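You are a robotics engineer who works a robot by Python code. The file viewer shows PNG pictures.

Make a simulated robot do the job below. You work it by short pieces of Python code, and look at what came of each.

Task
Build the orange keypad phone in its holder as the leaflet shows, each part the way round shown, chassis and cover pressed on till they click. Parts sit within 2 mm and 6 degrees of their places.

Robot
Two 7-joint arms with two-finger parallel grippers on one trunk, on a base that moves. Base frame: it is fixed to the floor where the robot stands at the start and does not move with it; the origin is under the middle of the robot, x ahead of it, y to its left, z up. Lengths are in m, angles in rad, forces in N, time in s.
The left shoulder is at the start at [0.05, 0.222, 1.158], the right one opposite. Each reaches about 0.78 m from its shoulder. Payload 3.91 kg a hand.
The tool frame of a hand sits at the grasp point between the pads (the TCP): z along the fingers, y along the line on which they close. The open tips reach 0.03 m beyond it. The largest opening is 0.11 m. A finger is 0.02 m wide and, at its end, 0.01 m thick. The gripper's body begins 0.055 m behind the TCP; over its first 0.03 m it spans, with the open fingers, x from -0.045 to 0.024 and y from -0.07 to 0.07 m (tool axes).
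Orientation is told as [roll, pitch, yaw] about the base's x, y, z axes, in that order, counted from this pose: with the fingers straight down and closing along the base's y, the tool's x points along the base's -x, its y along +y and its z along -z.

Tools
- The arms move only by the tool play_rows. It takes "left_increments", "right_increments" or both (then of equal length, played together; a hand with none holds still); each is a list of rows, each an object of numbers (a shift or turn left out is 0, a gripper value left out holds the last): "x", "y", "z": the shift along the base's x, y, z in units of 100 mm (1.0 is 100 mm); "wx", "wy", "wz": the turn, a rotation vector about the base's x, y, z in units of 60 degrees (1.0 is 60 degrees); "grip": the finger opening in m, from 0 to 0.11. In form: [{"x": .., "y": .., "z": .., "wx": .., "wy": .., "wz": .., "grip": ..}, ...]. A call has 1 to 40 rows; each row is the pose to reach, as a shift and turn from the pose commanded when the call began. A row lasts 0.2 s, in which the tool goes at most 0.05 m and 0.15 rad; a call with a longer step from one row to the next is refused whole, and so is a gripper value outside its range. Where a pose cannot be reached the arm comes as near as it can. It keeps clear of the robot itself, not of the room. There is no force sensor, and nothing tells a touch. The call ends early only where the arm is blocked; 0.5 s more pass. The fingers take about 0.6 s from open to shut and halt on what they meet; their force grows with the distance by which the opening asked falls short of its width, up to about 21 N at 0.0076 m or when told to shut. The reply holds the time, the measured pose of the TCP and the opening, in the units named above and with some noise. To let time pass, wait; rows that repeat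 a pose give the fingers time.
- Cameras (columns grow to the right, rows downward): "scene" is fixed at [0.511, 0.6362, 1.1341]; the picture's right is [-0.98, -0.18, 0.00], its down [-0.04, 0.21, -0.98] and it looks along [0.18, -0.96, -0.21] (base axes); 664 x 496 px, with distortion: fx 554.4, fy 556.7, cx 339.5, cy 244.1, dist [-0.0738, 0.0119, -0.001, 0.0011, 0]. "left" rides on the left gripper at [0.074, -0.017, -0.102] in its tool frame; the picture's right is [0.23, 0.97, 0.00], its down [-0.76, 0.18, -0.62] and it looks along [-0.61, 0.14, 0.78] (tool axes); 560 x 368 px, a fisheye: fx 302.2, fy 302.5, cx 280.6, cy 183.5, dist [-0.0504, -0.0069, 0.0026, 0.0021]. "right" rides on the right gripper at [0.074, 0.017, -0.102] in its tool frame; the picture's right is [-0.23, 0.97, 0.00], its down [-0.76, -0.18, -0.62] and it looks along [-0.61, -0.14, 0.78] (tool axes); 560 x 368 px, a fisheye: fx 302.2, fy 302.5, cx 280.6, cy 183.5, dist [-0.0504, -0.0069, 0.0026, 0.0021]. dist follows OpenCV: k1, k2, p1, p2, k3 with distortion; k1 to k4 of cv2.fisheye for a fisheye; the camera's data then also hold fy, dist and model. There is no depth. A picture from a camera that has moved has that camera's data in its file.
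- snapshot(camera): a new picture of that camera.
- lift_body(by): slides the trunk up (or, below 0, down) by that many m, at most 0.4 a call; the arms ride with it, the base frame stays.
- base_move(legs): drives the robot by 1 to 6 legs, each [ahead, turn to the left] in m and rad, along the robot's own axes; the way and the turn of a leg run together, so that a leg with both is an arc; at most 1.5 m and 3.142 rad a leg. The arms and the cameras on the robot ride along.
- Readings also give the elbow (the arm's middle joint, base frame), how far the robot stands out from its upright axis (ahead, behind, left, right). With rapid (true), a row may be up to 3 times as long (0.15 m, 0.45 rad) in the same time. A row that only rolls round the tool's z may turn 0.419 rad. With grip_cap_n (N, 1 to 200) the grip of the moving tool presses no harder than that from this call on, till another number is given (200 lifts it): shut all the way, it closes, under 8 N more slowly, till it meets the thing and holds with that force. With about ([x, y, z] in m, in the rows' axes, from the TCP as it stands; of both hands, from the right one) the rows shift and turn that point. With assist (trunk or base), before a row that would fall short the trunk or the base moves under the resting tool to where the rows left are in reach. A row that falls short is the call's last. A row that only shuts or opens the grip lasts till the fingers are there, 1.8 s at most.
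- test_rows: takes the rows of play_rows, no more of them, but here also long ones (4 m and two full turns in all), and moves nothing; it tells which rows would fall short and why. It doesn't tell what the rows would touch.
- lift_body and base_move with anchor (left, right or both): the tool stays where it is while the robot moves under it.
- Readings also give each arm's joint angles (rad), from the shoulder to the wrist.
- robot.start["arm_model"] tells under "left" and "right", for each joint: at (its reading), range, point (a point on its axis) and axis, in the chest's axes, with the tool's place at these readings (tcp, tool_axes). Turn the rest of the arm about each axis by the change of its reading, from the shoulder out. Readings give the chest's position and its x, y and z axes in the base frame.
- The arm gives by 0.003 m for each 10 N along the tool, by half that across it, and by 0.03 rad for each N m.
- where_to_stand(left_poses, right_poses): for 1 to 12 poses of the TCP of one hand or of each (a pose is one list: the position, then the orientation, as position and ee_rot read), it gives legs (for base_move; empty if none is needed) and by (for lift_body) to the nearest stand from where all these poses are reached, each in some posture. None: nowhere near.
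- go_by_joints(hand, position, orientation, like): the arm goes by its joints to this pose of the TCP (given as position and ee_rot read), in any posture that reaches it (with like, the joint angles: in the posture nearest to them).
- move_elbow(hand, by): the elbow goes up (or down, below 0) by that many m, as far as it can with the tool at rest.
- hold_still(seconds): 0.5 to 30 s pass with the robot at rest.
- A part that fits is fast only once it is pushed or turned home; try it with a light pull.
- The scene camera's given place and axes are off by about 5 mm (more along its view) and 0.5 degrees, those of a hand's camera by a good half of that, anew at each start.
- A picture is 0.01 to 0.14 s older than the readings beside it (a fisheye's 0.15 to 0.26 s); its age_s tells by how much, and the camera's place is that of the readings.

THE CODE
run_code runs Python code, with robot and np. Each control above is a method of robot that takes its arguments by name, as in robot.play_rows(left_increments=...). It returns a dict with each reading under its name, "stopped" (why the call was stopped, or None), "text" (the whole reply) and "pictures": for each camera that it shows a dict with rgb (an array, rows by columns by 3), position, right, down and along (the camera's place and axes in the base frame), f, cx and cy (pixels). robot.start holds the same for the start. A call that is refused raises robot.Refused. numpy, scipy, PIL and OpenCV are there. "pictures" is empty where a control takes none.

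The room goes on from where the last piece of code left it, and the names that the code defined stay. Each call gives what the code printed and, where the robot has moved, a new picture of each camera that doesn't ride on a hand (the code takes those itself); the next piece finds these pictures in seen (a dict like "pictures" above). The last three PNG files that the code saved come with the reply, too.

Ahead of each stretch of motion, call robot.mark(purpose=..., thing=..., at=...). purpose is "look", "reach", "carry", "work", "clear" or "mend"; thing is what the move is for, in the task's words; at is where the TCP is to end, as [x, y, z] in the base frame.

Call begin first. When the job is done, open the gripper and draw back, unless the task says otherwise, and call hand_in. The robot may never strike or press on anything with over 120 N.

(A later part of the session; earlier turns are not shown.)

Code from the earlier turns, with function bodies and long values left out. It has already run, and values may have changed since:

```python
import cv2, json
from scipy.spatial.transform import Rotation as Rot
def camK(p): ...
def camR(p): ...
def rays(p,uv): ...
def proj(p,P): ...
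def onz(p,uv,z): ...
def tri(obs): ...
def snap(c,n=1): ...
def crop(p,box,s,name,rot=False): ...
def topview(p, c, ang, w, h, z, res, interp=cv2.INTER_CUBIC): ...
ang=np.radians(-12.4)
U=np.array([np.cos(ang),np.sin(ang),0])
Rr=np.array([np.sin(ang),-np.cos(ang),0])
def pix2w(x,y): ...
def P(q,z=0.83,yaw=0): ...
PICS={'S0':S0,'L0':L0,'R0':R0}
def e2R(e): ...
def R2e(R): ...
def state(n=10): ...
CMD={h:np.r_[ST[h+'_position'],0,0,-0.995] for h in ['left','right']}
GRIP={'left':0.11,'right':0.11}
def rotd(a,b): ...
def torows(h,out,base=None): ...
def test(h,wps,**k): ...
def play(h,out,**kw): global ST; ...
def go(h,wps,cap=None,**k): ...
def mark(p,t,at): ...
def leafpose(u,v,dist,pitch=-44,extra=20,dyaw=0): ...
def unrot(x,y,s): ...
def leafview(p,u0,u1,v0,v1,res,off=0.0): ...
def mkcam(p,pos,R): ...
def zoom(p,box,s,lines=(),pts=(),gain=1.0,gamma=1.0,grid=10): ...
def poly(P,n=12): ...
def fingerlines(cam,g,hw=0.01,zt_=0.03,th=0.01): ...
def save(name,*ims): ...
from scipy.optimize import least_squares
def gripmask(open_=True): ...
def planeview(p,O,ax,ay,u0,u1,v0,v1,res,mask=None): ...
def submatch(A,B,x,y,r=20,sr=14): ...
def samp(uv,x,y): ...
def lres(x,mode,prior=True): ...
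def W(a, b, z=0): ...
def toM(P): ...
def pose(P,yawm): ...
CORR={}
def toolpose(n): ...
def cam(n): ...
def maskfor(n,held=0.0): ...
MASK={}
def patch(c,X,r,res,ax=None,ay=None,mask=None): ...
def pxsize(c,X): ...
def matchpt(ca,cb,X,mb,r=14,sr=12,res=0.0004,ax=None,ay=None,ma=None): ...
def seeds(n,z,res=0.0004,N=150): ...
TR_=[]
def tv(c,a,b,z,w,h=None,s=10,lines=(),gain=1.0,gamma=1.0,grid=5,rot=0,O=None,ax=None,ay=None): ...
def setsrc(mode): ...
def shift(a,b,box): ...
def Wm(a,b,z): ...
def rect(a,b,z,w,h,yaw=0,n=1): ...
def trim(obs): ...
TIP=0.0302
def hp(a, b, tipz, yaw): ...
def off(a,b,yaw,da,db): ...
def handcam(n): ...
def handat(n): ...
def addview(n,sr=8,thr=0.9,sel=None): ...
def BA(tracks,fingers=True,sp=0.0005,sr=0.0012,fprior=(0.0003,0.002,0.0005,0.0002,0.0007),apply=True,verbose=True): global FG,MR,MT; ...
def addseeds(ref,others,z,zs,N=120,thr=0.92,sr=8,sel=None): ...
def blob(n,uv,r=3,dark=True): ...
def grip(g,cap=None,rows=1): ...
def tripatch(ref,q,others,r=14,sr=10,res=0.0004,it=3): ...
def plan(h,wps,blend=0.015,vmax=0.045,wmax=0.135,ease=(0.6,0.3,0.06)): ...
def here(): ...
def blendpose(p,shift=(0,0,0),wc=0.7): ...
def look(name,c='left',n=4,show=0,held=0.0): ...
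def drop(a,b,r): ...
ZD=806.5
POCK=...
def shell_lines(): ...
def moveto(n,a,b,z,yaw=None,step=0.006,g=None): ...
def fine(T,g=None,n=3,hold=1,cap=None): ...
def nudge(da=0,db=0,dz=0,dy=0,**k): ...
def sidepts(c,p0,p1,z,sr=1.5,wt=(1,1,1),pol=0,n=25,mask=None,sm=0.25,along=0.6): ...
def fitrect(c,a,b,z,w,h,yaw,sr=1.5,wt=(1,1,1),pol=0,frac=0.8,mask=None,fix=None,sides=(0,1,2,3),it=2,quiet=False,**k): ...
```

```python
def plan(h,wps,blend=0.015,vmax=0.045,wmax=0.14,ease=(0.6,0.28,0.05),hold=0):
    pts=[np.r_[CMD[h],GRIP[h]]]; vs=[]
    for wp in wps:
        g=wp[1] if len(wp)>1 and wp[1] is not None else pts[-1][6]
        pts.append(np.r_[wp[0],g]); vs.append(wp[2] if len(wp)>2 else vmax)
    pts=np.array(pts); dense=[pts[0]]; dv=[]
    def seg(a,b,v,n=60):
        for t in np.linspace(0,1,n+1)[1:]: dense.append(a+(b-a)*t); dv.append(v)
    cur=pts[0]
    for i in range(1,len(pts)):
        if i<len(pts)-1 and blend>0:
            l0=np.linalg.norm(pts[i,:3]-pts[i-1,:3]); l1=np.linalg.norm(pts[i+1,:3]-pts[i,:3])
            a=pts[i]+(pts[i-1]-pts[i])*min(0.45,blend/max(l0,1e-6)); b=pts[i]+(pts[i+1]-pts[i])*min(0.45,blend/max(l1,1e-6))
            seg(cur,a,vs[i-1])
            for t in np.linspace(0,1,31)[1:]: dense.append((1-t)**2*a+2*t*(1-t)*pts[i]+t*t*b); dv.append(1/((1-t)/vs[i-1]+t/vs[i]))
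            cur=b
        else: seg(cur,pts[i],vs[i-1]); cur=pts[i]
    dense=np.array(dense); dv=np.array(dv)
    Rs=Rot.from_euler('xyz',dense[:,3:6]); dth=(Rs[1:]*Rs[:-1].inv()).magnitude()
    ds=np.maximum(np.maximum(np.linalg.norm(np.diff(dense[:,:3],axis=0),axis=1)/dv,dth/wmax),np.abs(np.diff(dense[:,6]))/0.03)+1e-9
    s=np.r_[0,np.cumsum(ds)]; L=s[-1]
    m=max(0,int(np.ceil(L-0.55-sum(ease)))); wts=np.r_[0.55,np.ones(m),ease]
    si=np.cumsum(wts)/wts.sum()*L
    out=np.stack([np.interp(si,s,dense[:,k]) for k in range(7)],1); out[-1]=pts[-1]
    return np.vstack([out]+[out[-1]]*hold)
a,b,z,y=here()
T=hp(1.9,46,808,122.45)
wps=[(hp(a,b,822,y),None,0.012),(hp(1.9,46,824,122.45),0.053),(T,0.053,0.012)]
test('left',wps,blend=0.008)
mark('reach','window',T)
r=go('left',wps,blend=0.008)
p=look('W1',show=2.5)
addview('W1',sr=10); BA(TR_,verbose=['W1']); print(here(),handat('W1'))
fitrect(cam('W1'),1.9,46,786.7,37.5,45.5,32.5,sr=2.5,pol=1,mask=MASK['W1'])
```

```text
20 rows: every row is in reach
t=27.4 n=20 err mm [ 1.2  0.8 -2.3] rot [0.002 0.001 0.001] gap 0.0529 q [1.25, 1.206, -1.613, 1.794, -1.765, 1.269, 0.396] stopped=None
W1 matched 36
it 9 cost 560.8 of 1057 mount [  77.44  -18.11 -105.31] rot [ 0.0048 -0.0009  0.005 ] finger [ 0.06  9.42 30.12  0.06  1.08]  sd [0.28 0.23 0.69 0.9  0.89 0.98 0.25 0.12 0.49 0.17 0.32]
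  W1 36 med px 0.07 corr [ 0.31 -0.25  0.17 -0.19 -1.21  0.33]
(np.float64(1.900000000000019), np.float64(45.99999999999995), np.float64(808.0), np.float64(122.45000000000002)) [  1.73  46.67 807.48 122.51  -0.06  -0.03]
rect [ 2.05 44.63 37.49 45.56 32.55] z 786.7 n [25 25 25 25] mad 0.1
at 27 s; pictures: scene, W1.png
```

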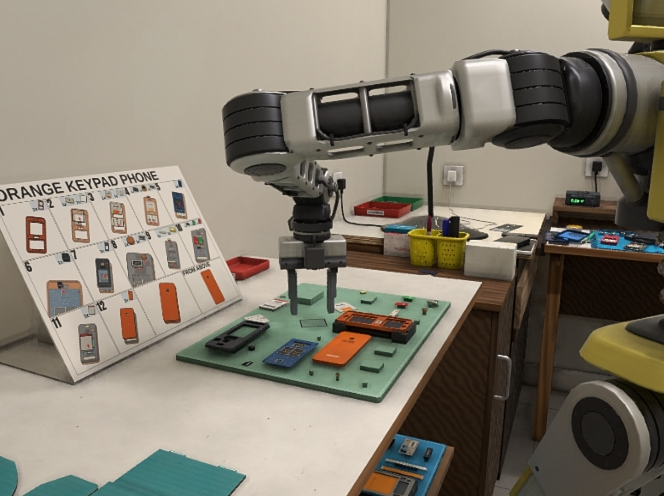

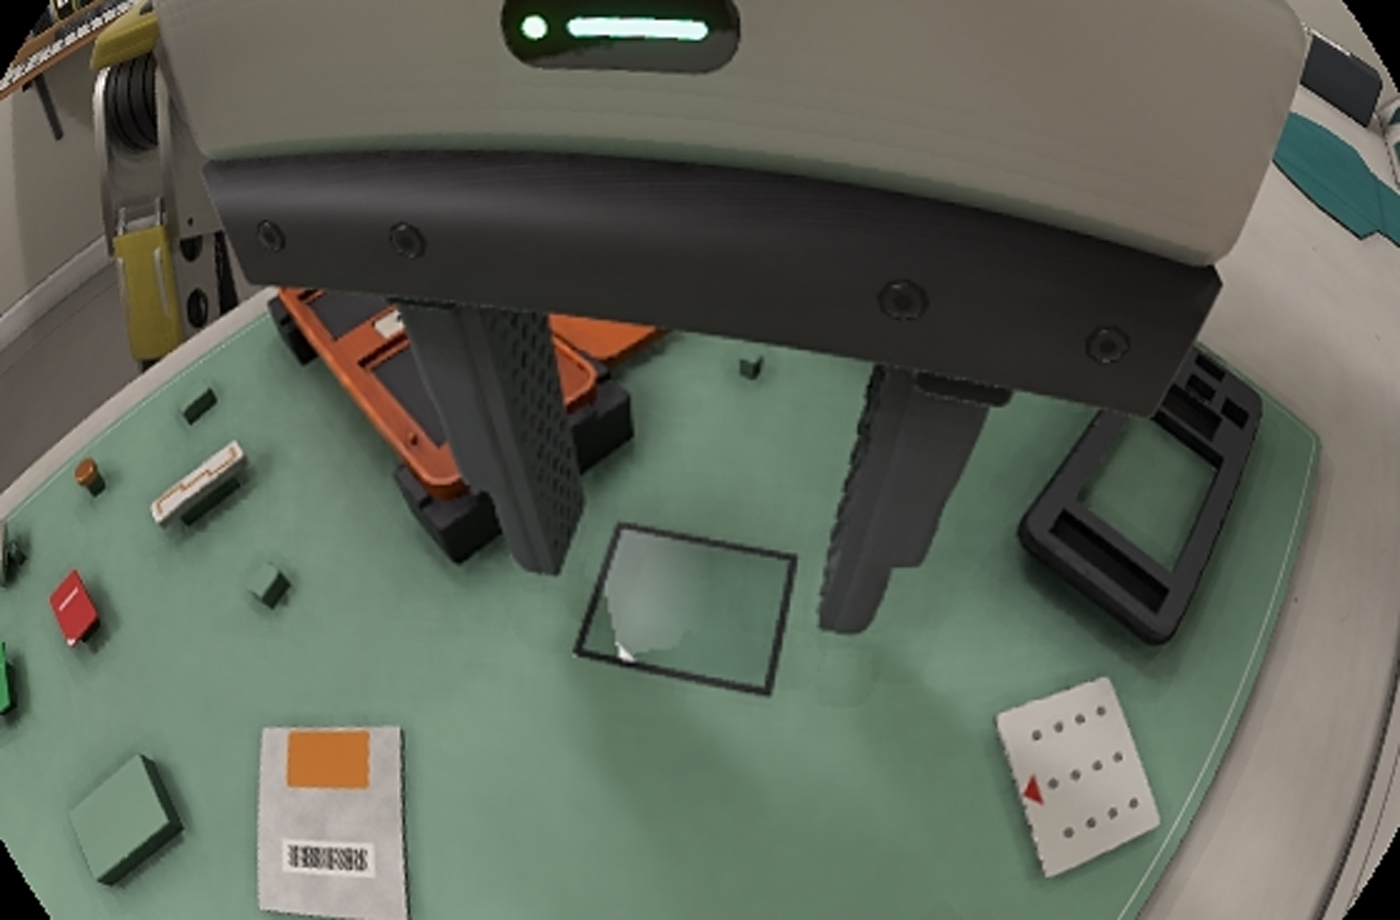

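```python
addseeds('W1',['M1','N5','N6','N1','N2','L1'],0.789,(0.787,0.795,0.803),N=200); BA(TR_,verbose=['W1','M1','N2','N6','N9'])
def multirect(views,a,b,z,w,h,yaw,**k):
    R_=[]
    for n in views:
        c=cam(n); x=fitrect(c,a,b,z,w,h,yaw,mask=MASK[n],quiet=True,**k); R_.append((c,proj(c,Wm(x[0],x[1],z))[0])); print(' ',n,x.round(2))
    X,e=tri(R_); print('centre',(toM(X)*1000).round(2),np.round(e,2).tolist()); return toM(X)*1000
multirect(['M1','N5','W1'],2,45,786.7,37.5,45.5,32.5,sr=2,pol=1)
multirect(['M1','N5','W1'],100,31,788.9,37.6,45.6,-36.3,sr=2,wt=(1,-1,1),pol=-1)
print(handat('W1'),handat('N9'),handat('N2'))
pts=np.array([toM(t['X'])*1000 for t in TR_ if not t.get('leaf') and len(t['obs'])>2]); 
for nm,(a,b,r) in dict(keypad=(-30,135,22),lcd=(100,30,25),board=(-138,12,45),cover=(-90,-50,55),card=(-186,58,12),batt=(48,150,25)).items():
    m=np.hypot(pts[:,0]-a,pts[:,1]-b)<r; print(nm,m.sum(),np.percentile(pts[m,2],[20,50,80]).round(1) if m.any() else None)
```

```text
new tracks 18
it 5 cost 608.3 of 1091 mount [  77.41  -18.12 -105.37] rot [ 0.0052 -0.0007  0.005 ] finger [ 0.07  9.42 30.12  0.06  1.1 ]  sd [0.28 0.22 0.69 0.87 0.88 0.97 0.25 0.12 0.49 0.17 0.32]
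  W1 54 med px 0.07 corr [ 0.32 -0.27  0.09 -0.21 -1.37  0.38]
  M1 112 med px 0.12 corr [-2.3  -1.5   0.92  1.27  0.19 -4.99]
  N2 69 med px 0.05 corr [-0.46 -0.73 -0.6   0.09  0.57  0.36]
  N6 53 med px 0.1 corr [-0.28  0.38 -0.89  0.93  0.88  0.44]
  N9 41 med px 0.07 corr [ 0.39 -0.02  1.04 -1.05  0.61 -2.33]
  M1 [ 2.18 45.06 37.6  45.61 32.49]
  N5 [ 2.3  45.5  37.65 45.65 32.46]
  W1 [ 2.12 44.69 37.47 45.55 32.55]
centre [  2.25  44.89 787.26] [[-0.0, 0.1], [-0.0, -0.1], [-0.1, 0.1]]
  M1 [100.76  31.14  37.96  45.96 -36.21]
  N5 [100.57  31.    37.84  46.21 -36.28]
  W1 [100.68  31.32  37.8   45.6  -36.31]
centre [100.77  31.22 788.65] [[0.0, -0.0], [-0.0, 0.0], [0.0, -0.0]]
[  1.74  46.68 807.4  122.52  -0.07  -0.03] [  6.66 -73.72 807.34  -0.45   0.04  -0.05] [-127.88   55.17  787.72   20.14    0.08    0.13]
keypad 14 [789.  789.1 789.1]
lcd 7 [788.6 788.7 788.7]
board 39 [794.2 794.7 795.1]
cover 8 [793.  793.8 794.2]
card 0 None
batt 3 [791.7 791.9 791.9]
at 27 s; pictures: none, as the robot has not moved
```

```python
T=moveto('W1',2.2,44.8,785.7,122.5)
mark('reach','window',T)
r=go('left',[(T,0.052,0.008)],hold=1)
p=look('W2',show=0)
addview('W2',sr=6); BA(TR_,verbose=['W1','W2']); print(here(),handat('W2'))
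fitrect(cam('W2'),2.2,44.8,787.2,37.5,45.5,32.5,sr=2,pol=1,mask=MASK['W2'])
save('a.png',tv(handcam('W2'),0,0,0.5,90,60,s=14,gain=1.4))
```

```text
t=28.9 n=7 err mm [-0.3 -0.9  2.4] rot [-0.001 -0.     0.001] gap 0.0524 q [1.239, 1.182, -1.662, 1.768, -1.784, 1.208, 0.405] stopped=None
W2 matched 49
it 23 cost 698.6 of 1189 mount [  77.48  -18.1  -105.62] rot [ 0.0061 -0.0009  0.0051] finger [ 0.14  9.43 30.12  0.05  1.19]  sd [0.24 0.21 0.68 0.77 0.82 0.94 0.25 0.12 0.49 0.16 0.31]
  W1 54 med px 0.07 corr [-0.09 -0.12  0.01  0.48 -0.56  0.14]
  W2 49 med px 0.07 corr [ 0.58 -0.17  0.31 -0.92 -1.25  0.3 ]
(np.float64(2.36000000000003), np.float64(44.119999999999926), np.float64(786.3000000000001), np.float64(122.43000000000005)) [  2.72  44.75 787.33 122.47  -0.05   0.11]
rect [ 2.28 44.44 37.41 45.35 32.6 ] z 787.2 n [ 1 25  1 25] mad 0.09
at 29 s; pictures: scene, a.png
```

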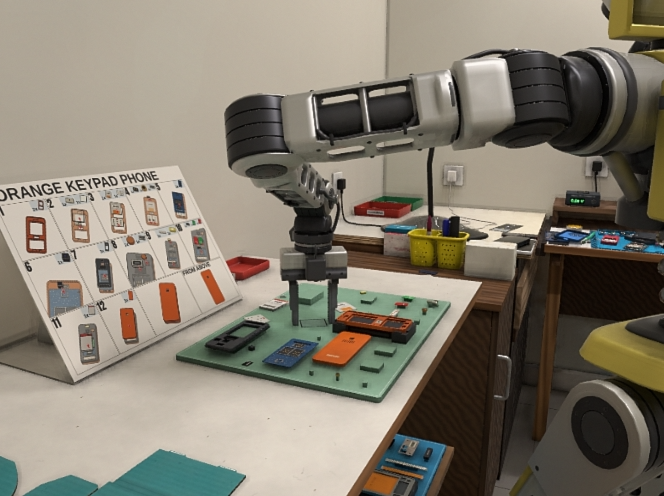

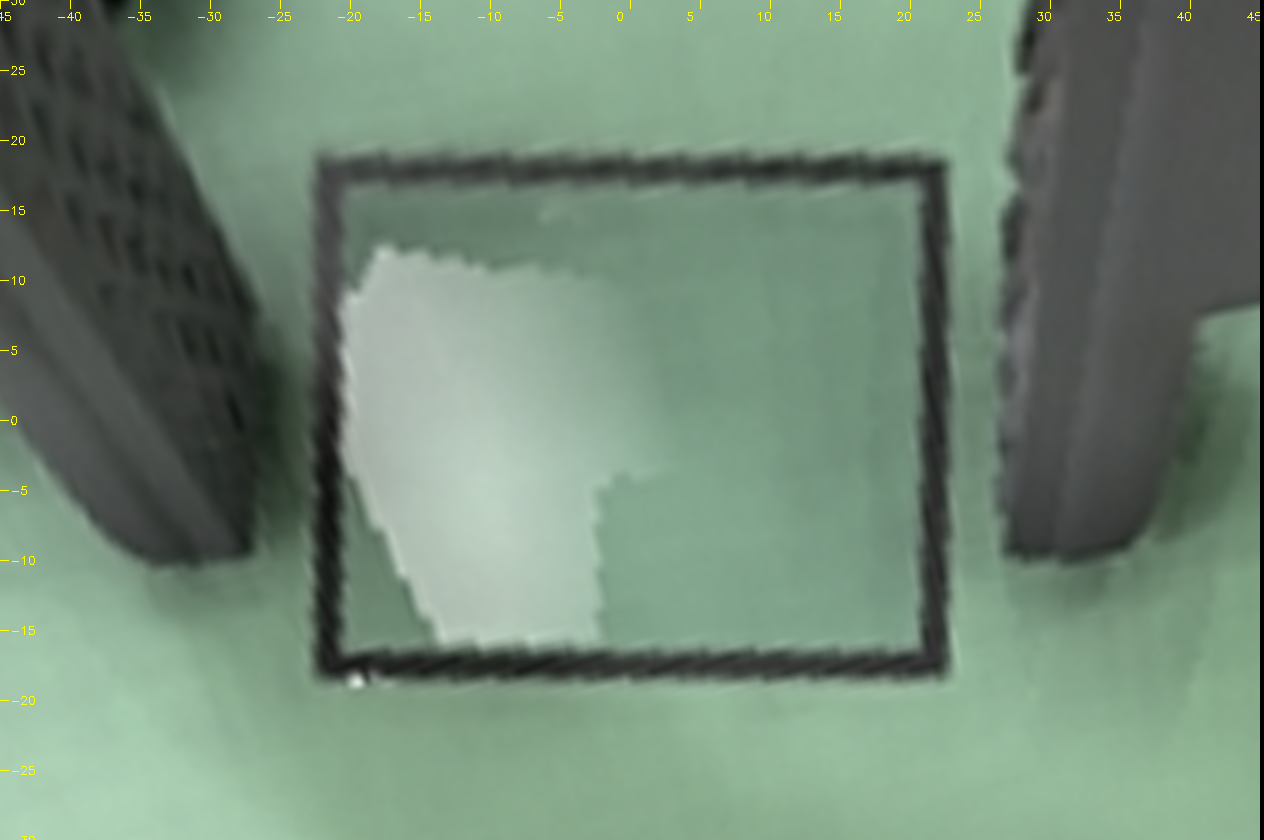

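```python
r=grip(0.041,cap=5)
p=look('W3')
a,b,z,y=here()
mark('carry','window',hp(6.4,-43.1,808,90))
r=go('left',[(hp(a,b,z+12,y),None,0.006)])
p=look('W4',held=0.02)
for n in['W2','W3','W4']: fitrect(handcam(n),0,0,-0.1,45.5,37.5,0,sr=2,pol=1,sides=(0,2))
save('a.png',tv(handcam('W3'),0,0,0,70,50,s=10,gain=1.4),tv(handcam('W4'),0,0,0,70,50,s=10,gain=1.4))
```

```text
t=30.5 n=1 err mm [ 1.1 -1.6  2.1] rot [-0.001 -0.     0.001] gap 0.0454 q [1.237, 1.185, -1.662, 1.77, -1.784, 1.206, 0.407] stopped=None
t=31.7 n=5 err mm [1.2 0.5 0.5] rot [-0.003 -0.001  0.001] gap 0.0454 q [1.255, 1.197, -1.648, 1.789, -1.773, 1.234, 0.405] stopped=None
rect [ 0.    0.53 45.5  37.45  0.03] z -0.1 n [25  0 25  0] mad 0.08
rect [-0.   -0.01 45.5  37.51  0.12] z -0.1 n [25  0 25  0] mad 0.06
rect [ 0.    0.02 45.5  37.6   0.19] z -0.1 n [25  0 25  0] mad 0.08
at 32 s; pictures: scene, a.png
```

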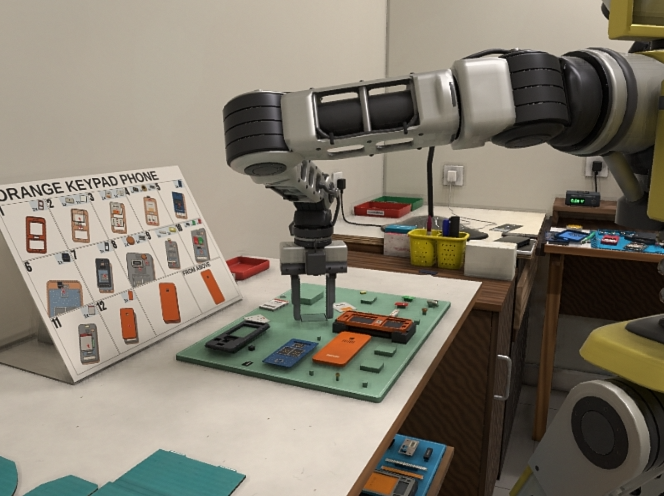

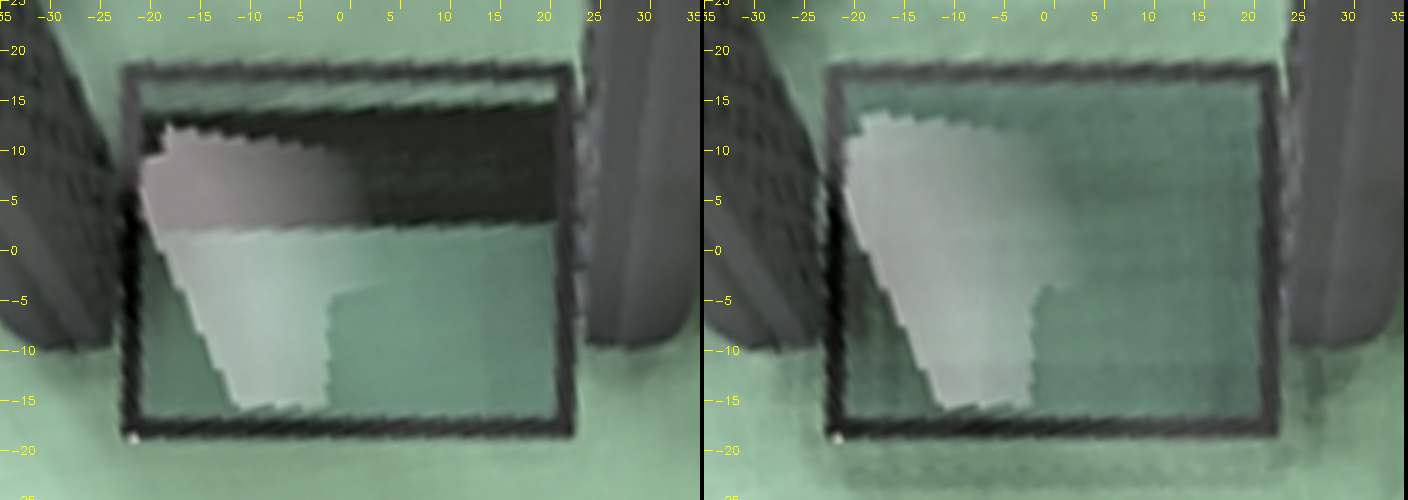

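```python
drop(2,45,36)
a,b,z,y=here()
T=hp(6.5,-43.5,817,90)
r=go('left',[(hp(a,b-2,823,y-3),None,0.02),(hp(6.5,-40,824,90),None,0.035),(T,None,0.012)],blend=0.012,hold=1)
p=look('W5',held=0.0,show=2.5)
def maskheld(n,w,h,a=0,b=0,z0=-3,z1=3):
    Pp=np.array([Wm(a+x*w/2,b+y*h/2,z) for x in(-1,1) for y in(-1,1) for z in(z0,z1)])
    cv2.fillConvexPoly(MASK[n],cv2.convexHull(proj(handcam(n),Pp).astype(np.int32)),0)
maskheld('W5',48,40)
addview('W5',sr=8); addseeds('W5',['M1','N5','N6','W1','N1'],0.795,(0.787,0.795,0.805),N=200); BA(TR_,verbose=['W5']); print(here(),handat('W5'))
save('a.png',tv(cam('W5'),5,-62,806.3,70,135,s=9,grid=10,gain=1.3),tv(cam('N5'),5,-62,806.3,70,135,s=9,grid=10,gain=1.3))
```

```text
t=33.7 n=9 err mm [ 1.1 -0.9 -0. ] rot [-0.001  0.001  0.002] gap 0.0454 q [1.251, 1.223, -1.658, 2.119, -1.874, 1.302, 0.15] stopped=None
W5 matched 26
new tracks 6
it 9 cost 769.6 of 1249 mount [  77.51  -18.12 -105.64] rot [ 0.006  -0.0008  0.0052] finger [ 0.15  9.43 30.12  0.05  1.21]  sd [0.22 0.2  0.67 0.72 0.8  0.93 0.25 0.12 0.49 0.15 0.31]
  W5 32 med px 0.11 corr [-0.06 -0.13 -0.63  0.1  -0.22 -0.29]
(np.float64(6.499999999999978), np.float64(-43.499999999999964), np.float64(817.0), np.float64(90.0)) [  6.84 -43.17 816.37  90.04   0.02   0.03]
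at 34 s; pictures: scene, W5.png, a.png
```

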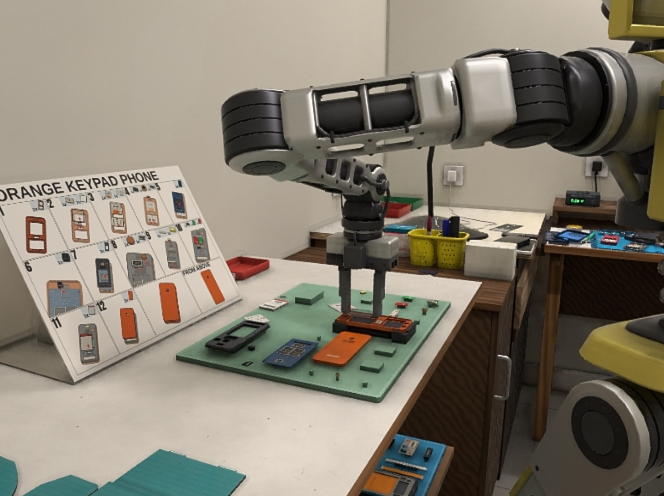

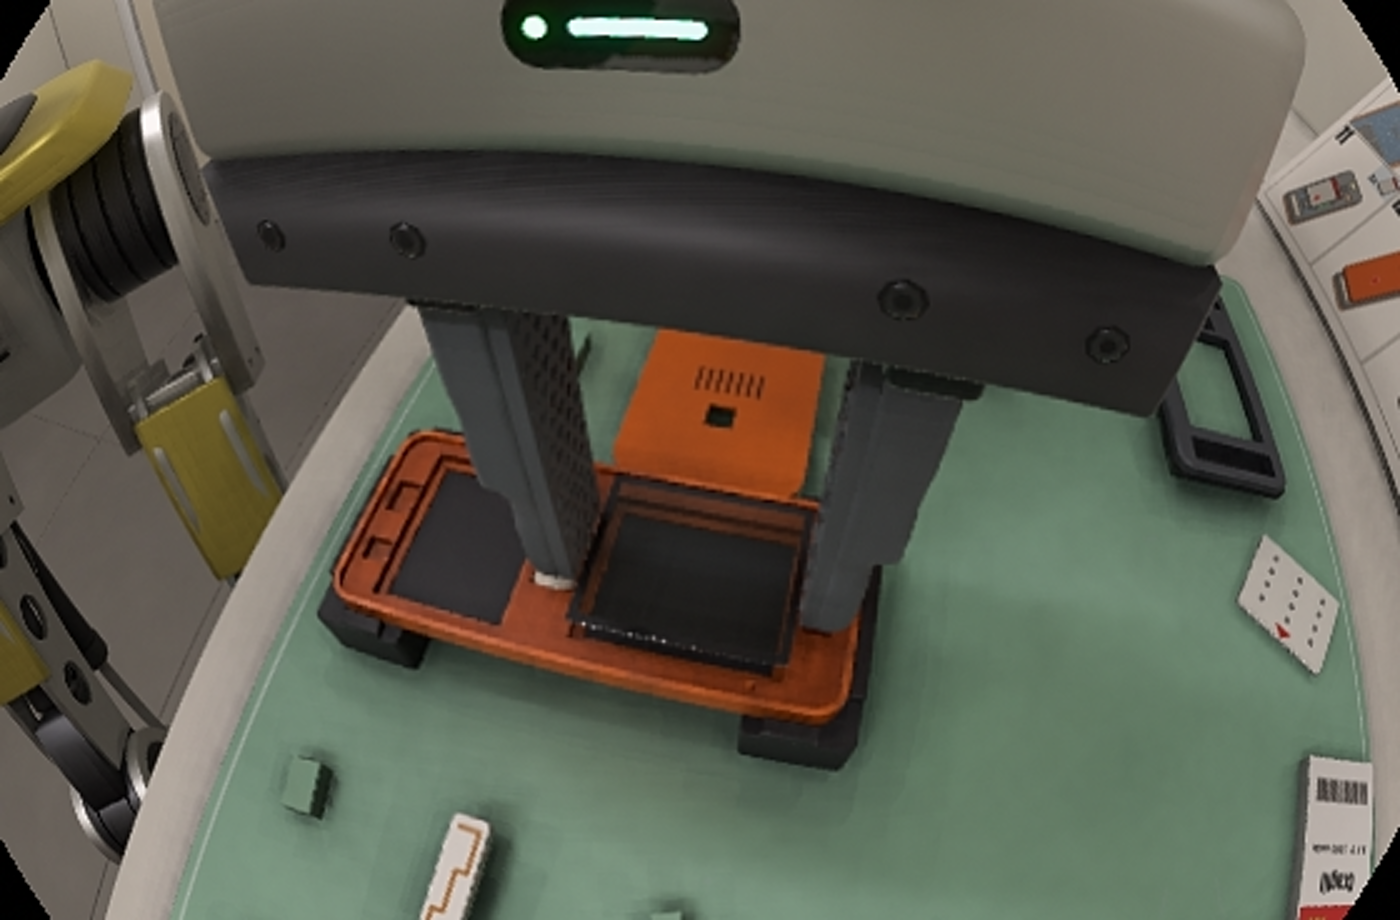

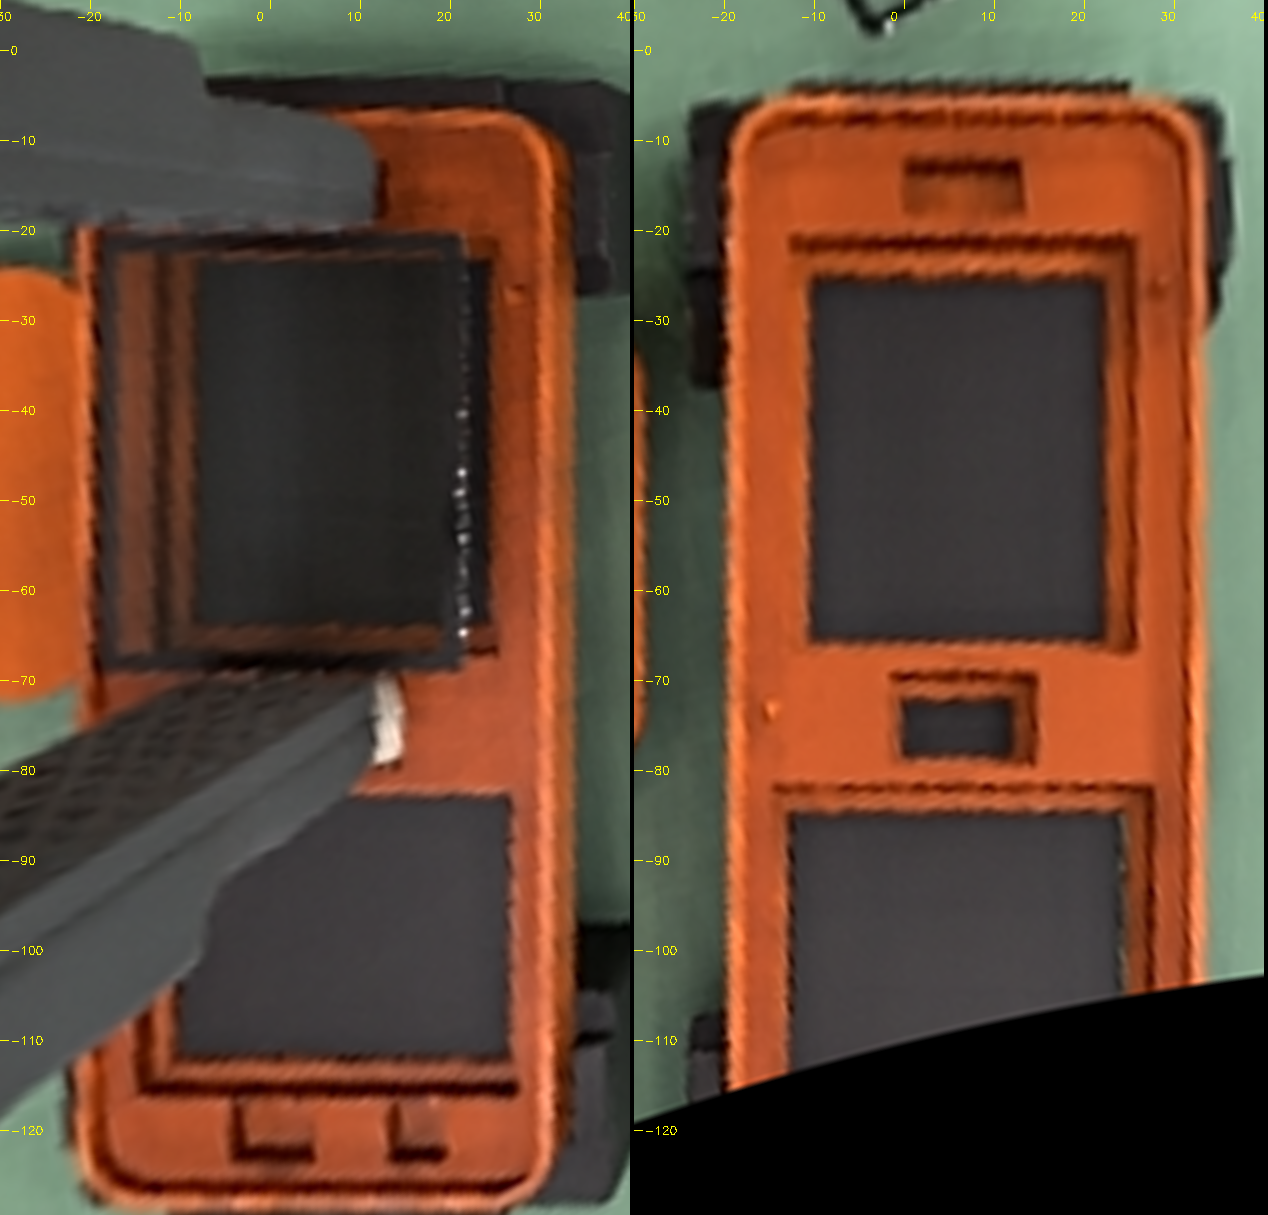

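```python
ZD=806.3
def edge(n,p0,p1,z,pol,sr=1.0,wt=(1,0,0),**k):
    e=sidepts(cam(n),p0,p1,z,sr,wt,pol,mask=None,**k)
    if len(e)<3: return None
    i=0 if abs(p0[0]-p1[0])<abs(p0[1]-p1[1]) else 1
    pf=np.polyfit(e[:,1-i],e[:,i],1)
    return f"{'ab'[i]}={np.median(e[:,i]):.2f} sd {np.std(e[:,i]):.2f} slope {np.degrees(pf[0]):.2f} n{len(e)}"
def pedge(n,name,side,rng=(0.1,0.9),z=None):
    v=POCK[name]; q=rect(v[0],v[1],0,v[2],v[3])[:,:2]; s='nrfl'.index(side); p0,p1=q[s],q[s+1]
    print(n,name,side,edge(n,p0+(p1-p0)*rng[0],p0+(p1-p0)*rng[1],ZD if z is None else z,1))
for nm in['disp','keypad','nav','ear']:
    pedge('N5',nm,'f'); pedge('N5',nm,'r',(0.5,0.9) if nm=='keypad' else (0.1,0.9))
for nm in['keypad','jack','mic']:
    for s in'flnr': pedge('N6',nm,s)
for nm in['keypad','jack','mic']:
    pedge('W5',nm,'n'); pedge('W5',nm,'l',(0.8,0.95) if nm=='keypad' else (0.1,0.9)); pedge('W5',nm,'r')
pedge('W5','disp','l'); pedge('W5','disp','r'); pedge('W5','disp','n',(0.9,0.97)); pedge('N6','disp','f',(0.65,0.9))
save('a.png',tv(cam('W5'),6.5,-43,ZD,60,64,s=20,gain=1.7,gamma=0.8,lines=shell_lines()))
```

```text
N5 disp f b=-20.59 sd 0.07 slope 0.09 n18
N5 disp r a=25.83 sd 0.11 slope -0.00 n25
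N5 keypad f b=-81.46 sd 0.07 slope 0.10 n25
N5 keypad r a=27.86 sd 0.07 slope 0.11 n25
N5 nav f b=-69.03 sd 0.08 slope -0.10 n24
N5 nav r a=14.86 sd 0.08 slope -0.38 n25
N5 ear f b=-12.17 sd 0.12 slope -0.97 n20
N5 ear r a=13.23 sd 0.17 slope -6.22 n25
N6 keypad f b=-81.52 sd 0.07 slope 0.14 n22
N6 keypad l a=-14.93 sd 0.06 slope -0.12 n25
N6 keypad n b=-114.87 sd 0.06 slope 0.22 n25
N6 keypad r a=27.69 sd 0.11 slope -0.10 n25
N6 jack f b=-116.79 sd 0.07 slope 0.57 n23
N6 jack l a=-4.45 sd 0.11 slope 3.33 n25
N6 jack n b=-122.39 sd 0.64 slope -11.03 n24
N6 jack r a=5.20 sd 0.10 slope -1.64 n25
N6 mic f b=-116.76 sd 0.05 slope -0.03 n24
N6 mic l a=13.14 sd 0.10 slope 1.46 n25
N6 mic n b=-123.33 sd 0.06 slope -0.75 n25
N6 mic r a=19.79 sd 0.08 slope 2.35 n25
W5 keypad n None
W5 keypad l a=-15.07 sd 0.08 slope 1.83 n25
W5 keypad r a=26.79 sd 0.10 slope 0.19 n25
W5 jack n b=-123.55 sd 0.04 slope 1.18 n12
W5 jack l a=-4.47 sd 0.13 slope 2.62 n25
W5 jack r a=5.11 sd 0.25 slope 3.35 n23
W5 mic n b=-123.56 sd 0.04 slope 0.40 n14
W5 mic l a=13.01 sd 0.15 slope 2.27 n25
W5 mic r a=19.41 sd 0.11 slope -3.29 n20
W5 disp l a=-13.01 sd 0.13 slope -0.05 n25
W5 disp r None
W5 disp n b=-67.34 sd 0.05 slope 1.56 n25
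N6 disp f b=-20.59 sd 0.09 slope 0.75 n16
at 34 s; pictures: a.png
```

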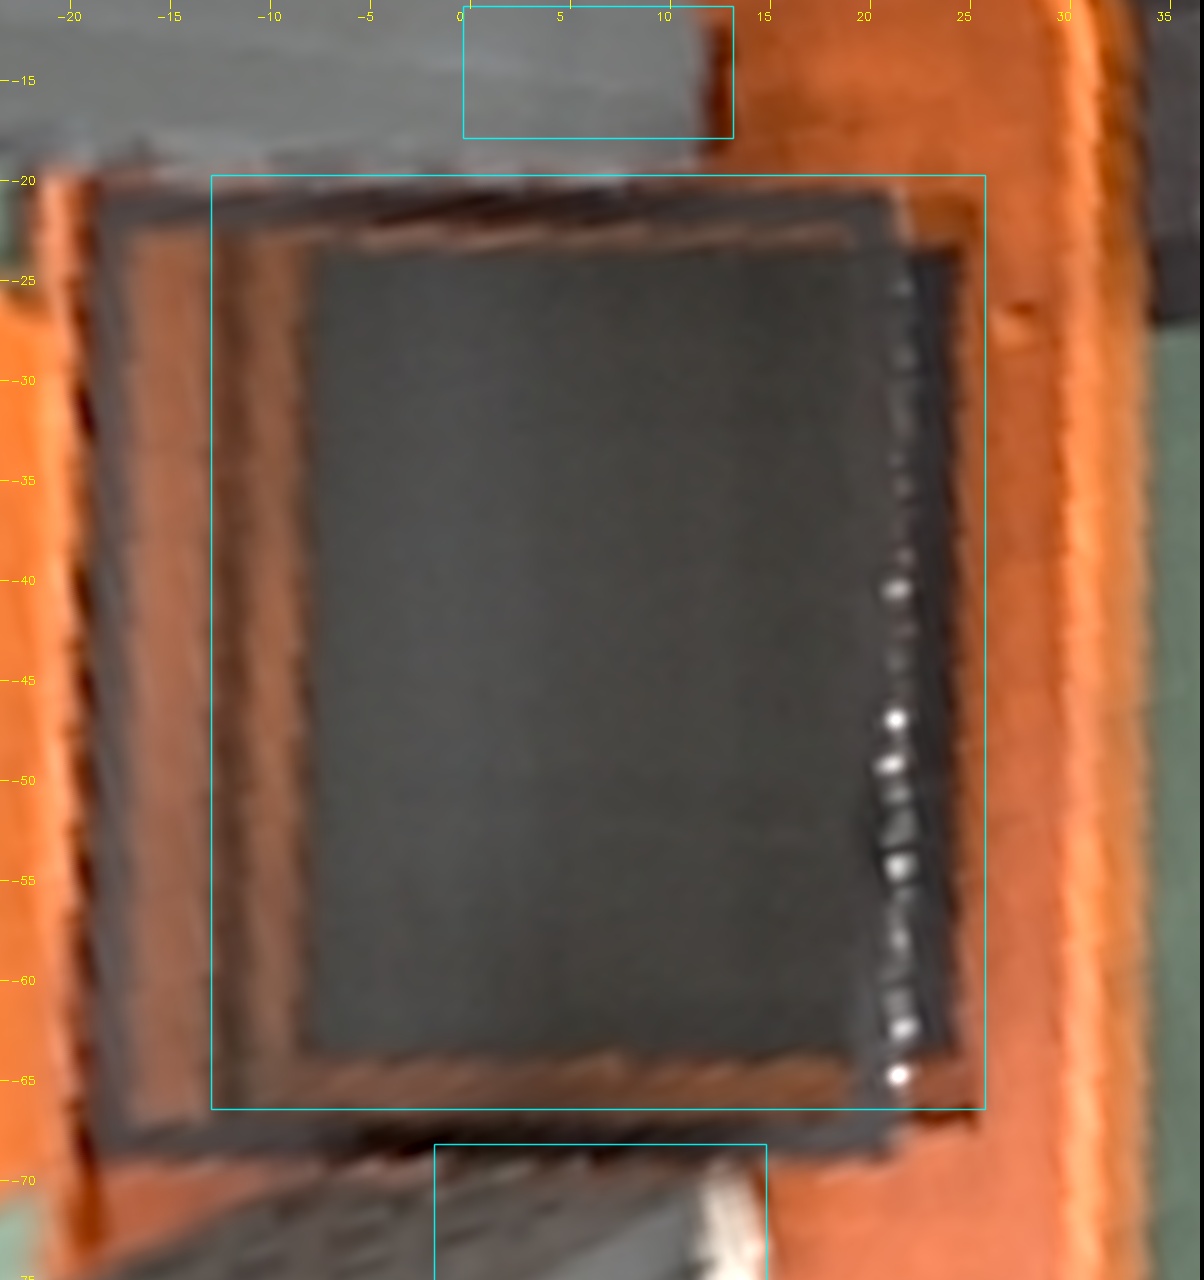

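```python
POCK=dict(nav=(6.4,-74.4,16.7,10.7),keypad=(6.4,-98.8,42.6,34.6),disp=(6.4,-43.95,38.6,46.6),ear=(6.4,-15.5,13.4,6.6),jack=(0.35,-120.1,9.5,6.6),mic=(16.4,-120.1,6.6,6.6))
def loc(n,sr=7,thr=0.9,it=2):
    for i in range(it):
        for t in TR_: t['obs'].pop(n,None)
        import io,contextlib
        with contextlib.redirect_stdout(io.StringIO()): addview(n,sr=sr if i==0 else 5,thr=thr)
        T_=[t for t in TR_ if n in t['obs']]
        if not T_: print(n,'no landmarks'); return handat(n)
        X=np.array([t['X'] for t in T_]); uv=np.array([t['obs'][n] for t in T_]); wt=np.array([1.0 if len(t['obs'])>3 else 0.6 for t in T_])[:,None]
        def res(x):
            CORR[n]=x; e=(proj(cam(n),X)-uv)/0.2*wt; r=np.linalg.norm(e,axis=1,keepdims=True)+1e-9
            return np.r_[(e*np.sqrt(3*np.log1p(r**2/3))/r).ravel(),x[:3]/0.0006,x[3:5]/0.0015,x[5]/0.003]
        def res0(x):
            CORR[n]=x; e=(proj(cam(n),X)-uv)/0.4; r=np.linalg.norm(e,axis=1,keepdims=True)+1e-9
            return np.r_[(e/np.sqrt(1+r)).ravel(),x[:3]/0.001,x[3:]/0.003]
        s=least_squares(res0,CORR.get(n,np.zeros(6)),x_scale=1e-3,diff_step=None); s=least_squares(res,s.x,x_scale=1e-3); CORR[n]=s.x
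    e=np.linalg.norm(proj(cam(n),X)-uv,axis=1); sd=np.sqrt(np.diag(np.linalg.inv(s.jac.T@s.jac)))
    h=handat(n); c=np.r_[toM(PICS[n]['cmd'][:3])*1000-[0,0,TIP*1000],np.degrees(PICS[n]['cmd'][5]-ang)]
    print(f'{n}: {len(T_)} lm, med {np.median(e):.2f}px, sd {np.round(sd[:3]*1000,2)} | hand {h} | minus cmd {np.round(h[:3]-c[:3],2)} {round((h[3]-c[3]+180)%360-180,2)}')
    return h
T=moveto('W5',6.4,-43.95,807.9,90.0)
mark('carry','window',T)
r=go('left',[(T,None,0.005)],hold=1)
p=look('W6'); maskheld('W6',48,40); loc('W6')
fitrect(handcam('W6'),0,0,-0.1,45.5,37.5,0,sr=1,pol=1,sides=(0,2))
save('a.png',tv(cam('W6'),6.5,-43,ZD,60,64,s=20,gain=1.7,gamma=0.8,lines=shell_lines()))
```

```text
t=35.0 n=6 err mm [-0.2 -0.3 -0.1] rot [-0.001  0.001  0.004] gap 0.0454 q [1.232, 1.216, -1.667, 2.112, -1.894, 1.283, 0.157] stopped=None
W6: 31 lm, med 0.15px, sd [0.09 0.08 0.12] | hand [  6.57 -44.19 808.2   90.15   0.04   0.04] | minus cmd [ 0.51  0.09 -0.33] 0.19
rect [-0.    0.18 45.5  37.2   0.  ] z -0.1 n [18  0 25  0] mad 0.12
at 35 s; pictures: scene, a.png
```

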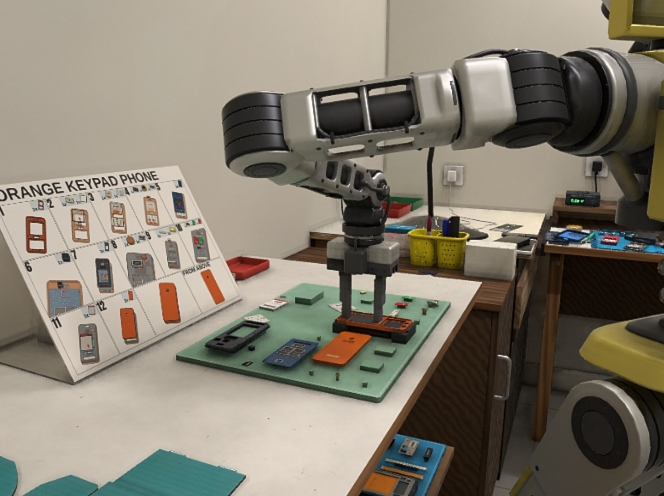

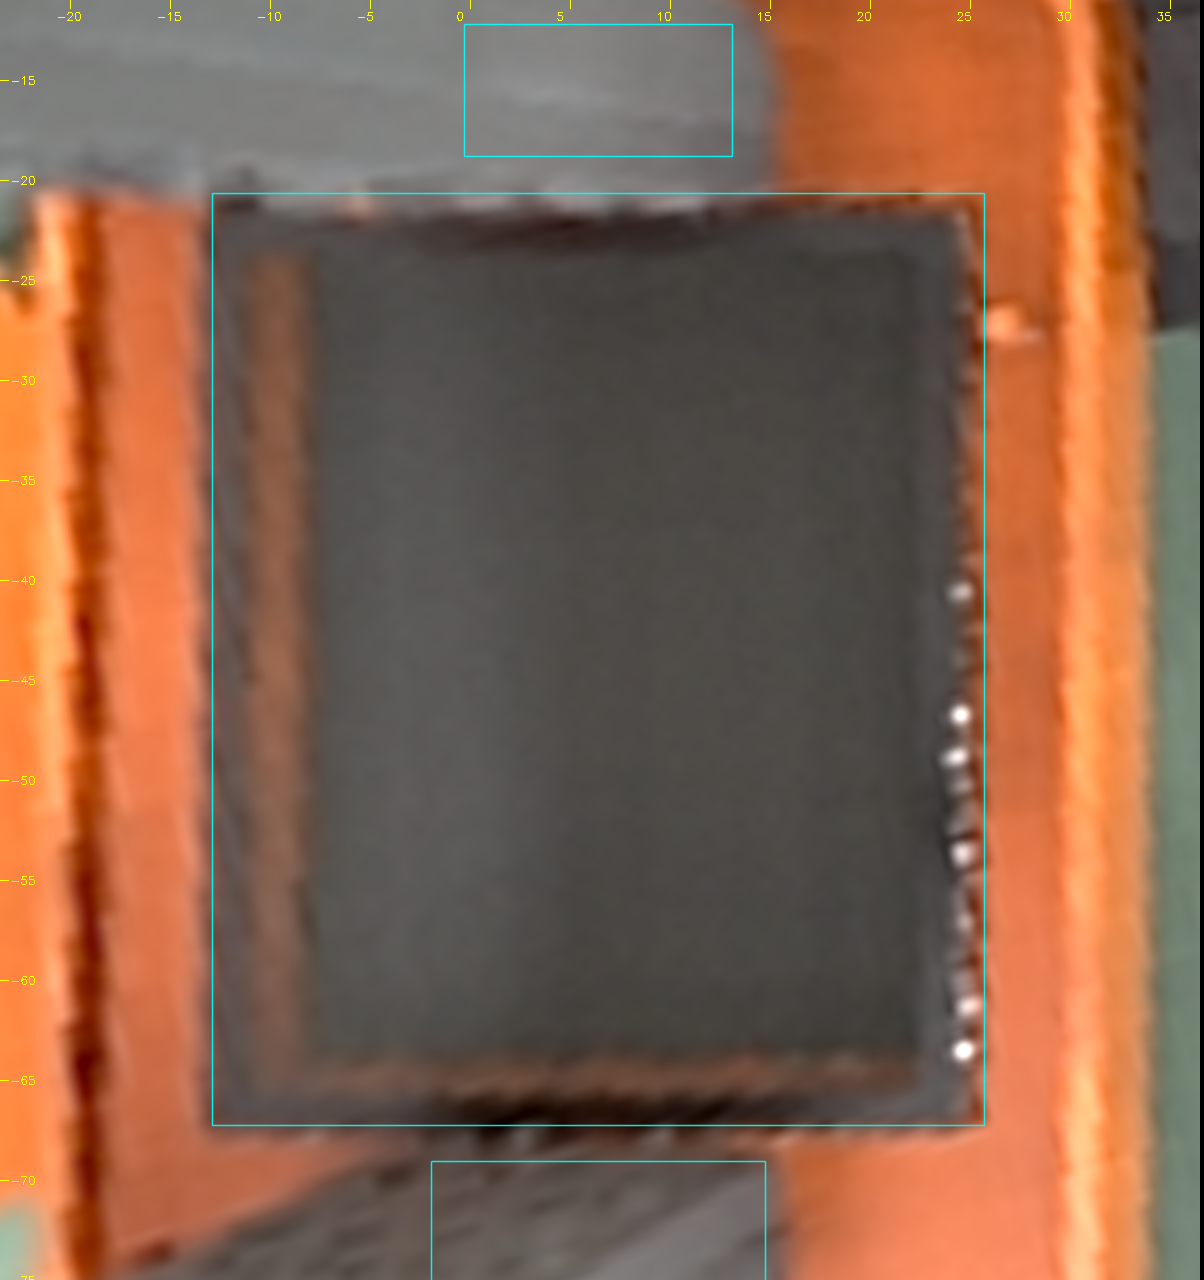

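```python
r=nudge(-0.05,0.3,-0.6,n=2,hold=0)
mark('clear','window',CMD['left'])
r=grip(0.0488,rows=2)
p=look('W7'); maskheld('W7',48,40); loc('W7')
save('a.png',tv(cam('W7'),6.5,-43,ZD,60,64,s=20,gain=1.7,gamma=0.8,lines=shell_lines()))
```

```text
t=35.5 n=2 err mm [-0.2  0.4  0.3] rot [-0.001  0.001  0.004] gap 0.0454 q [1.232, 1.218, -1.667, 2.108, -1.894, 1.283, 0.154] stopped=None
t=36.1 n=2 err mm [-0.1  0.4  0.3] rot [-0.001  0.001  0.004] gap 0.0487 q [1.232, 1.218, -1.667, 2.108, -1.894, 1.283, 0.154] stopped=None
W7: 30 lm, med 0.10px, sd [0.07 0.07 0.09] | hand [  6.03 -43.72 807.63  90.1    0.06   0.03] | minus cmd [ 0.02  0.26 -0.3 ] 0.14
at 36 s; pictures: scene, a.png
```

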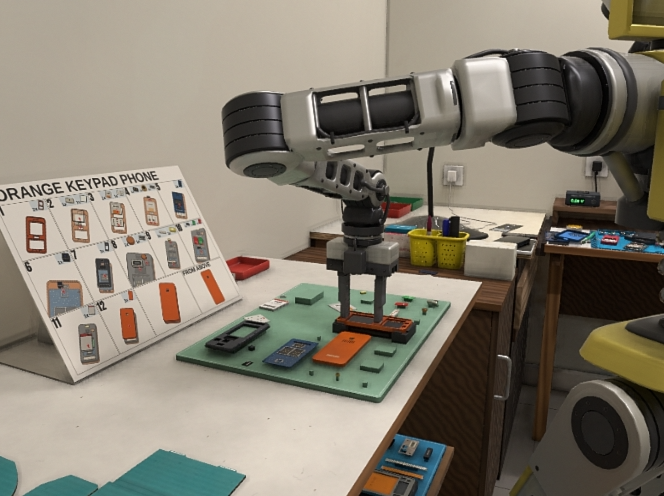

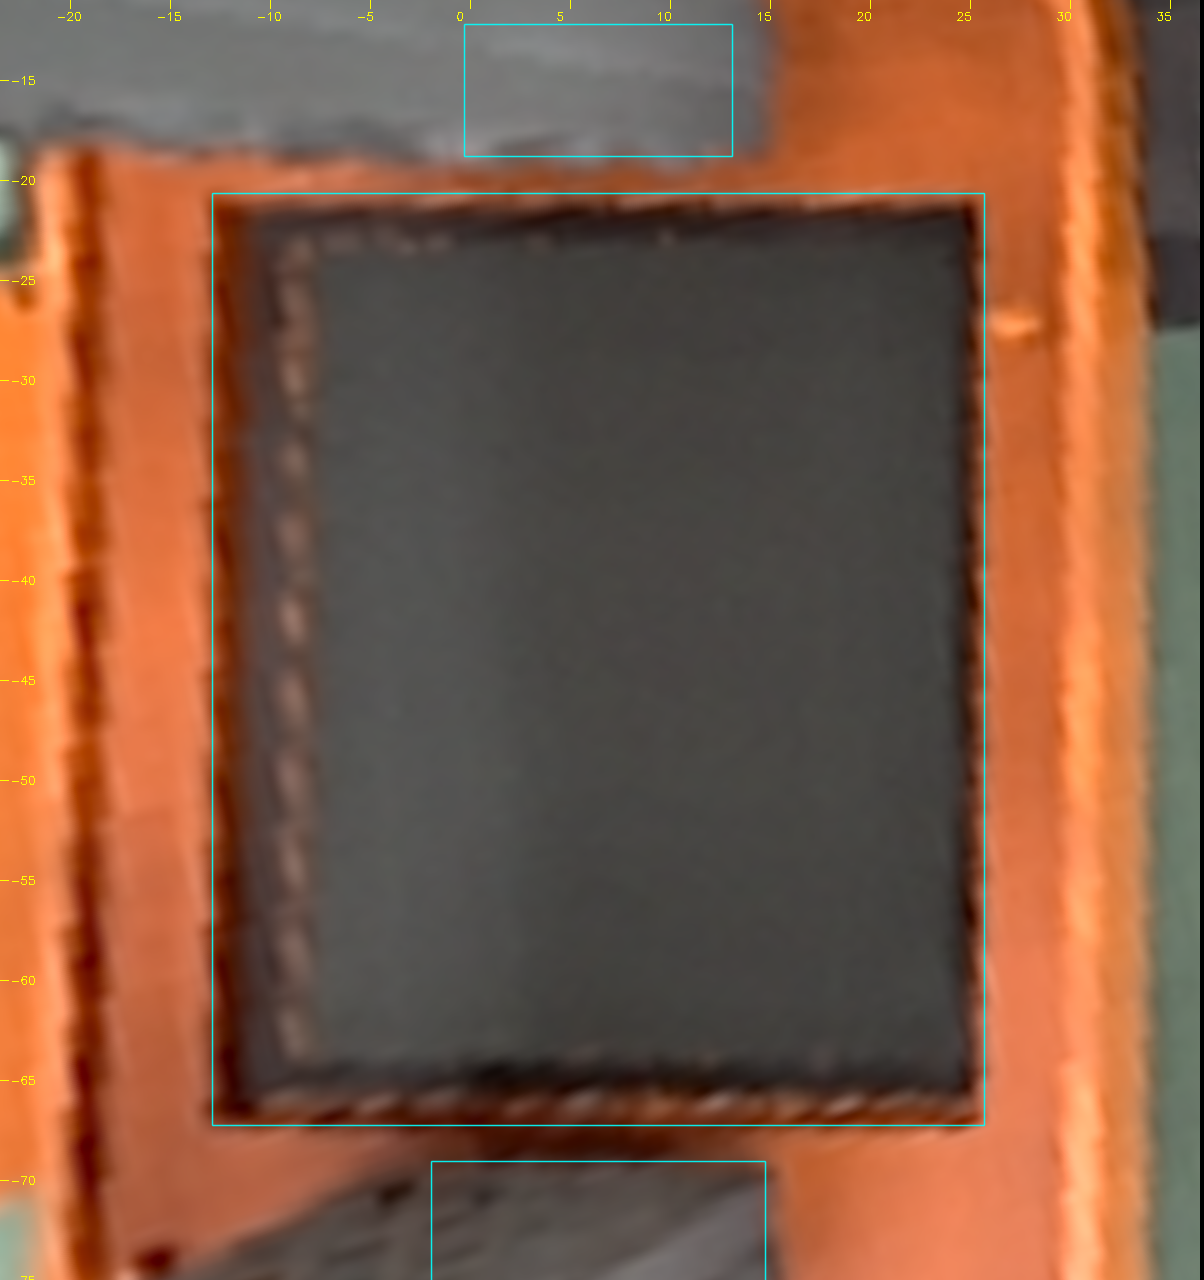

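```python
def droprect(a0,a1,b0,b1):
    k=0
    for t in TR_:
        q=toM(t['X'])*1000
        if a0<q[0]<a1 and b0<q[1]<b1 and not t.get('gone'): t['gone']=True; k+=1
    return k
droprect(-18,31,-72,-16)
def transit(a1,b1,z1,y1,g=None,zc=826,vdown=0.01,vup=0.014,hold=1,cap=None,gup=None,dry=False,zslow=None):
    a,b,z,y=here()
    wps=[(hp(a,b,max(z+4,zc-6),y),gup,vup),(hp(a+(a1-a)*0.12,b+(b1-b)*0.12,zc,y+(y1-y)*0.12),None,0.03),(hp(a1+(a-a1)*0.08,b1+(b-b1)*0.08,zc,y1+(y-y1)*0.04),g,0.045)]
    zs=min(zc-5,z1+14) if zslow is None else zslow
    if zs>z1+1: wps+=[(hp(a1,b1,zs,y1),g,0.022)]
    wps+=[(hp(a1,b1,z1,y1),g,vdown)]
    if dry: return test('left',wps,blend=0.008)
    return go('left',wps,blend=0.008,hold=hold,cap=cap)
T=hp(100.7,31.0,788.3,53.7)
mark('reach','display',T)
r=transit(100.7,31.0,788.3,53.7,g=0.053,zc=824)
p=look('D1',show=2.5); loc('D1')
fitrect(cam('D1'),100.7,31.2,788.65,37.6,45.6,-36.3,sr=2,wt=(1,-1,1),pol=-1)
```

```text
t=38.4 n=11 err mm [ 1.7 -0.2  1. ] rot [ 0.002  0.004 -0.001] gap 0.0538 q [1.285, 0.883, -1.662, 1.583, -1.759, 1.264, -0.689] stopped=None
D1: 13 lm, med 0.34px, sd [0.08 0.08 0.15] | hand [100.12  31.52 787.69  53.56   0.14   0.06] | minus cmd [-0.58  0.52 -0.61] -0.14
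rect [100.68  30.98  37.97  46.01 -36.18] z 788.65 n [25 25 25 25] mad 0.07
at 38 s; pictures: scene, D1.png
```

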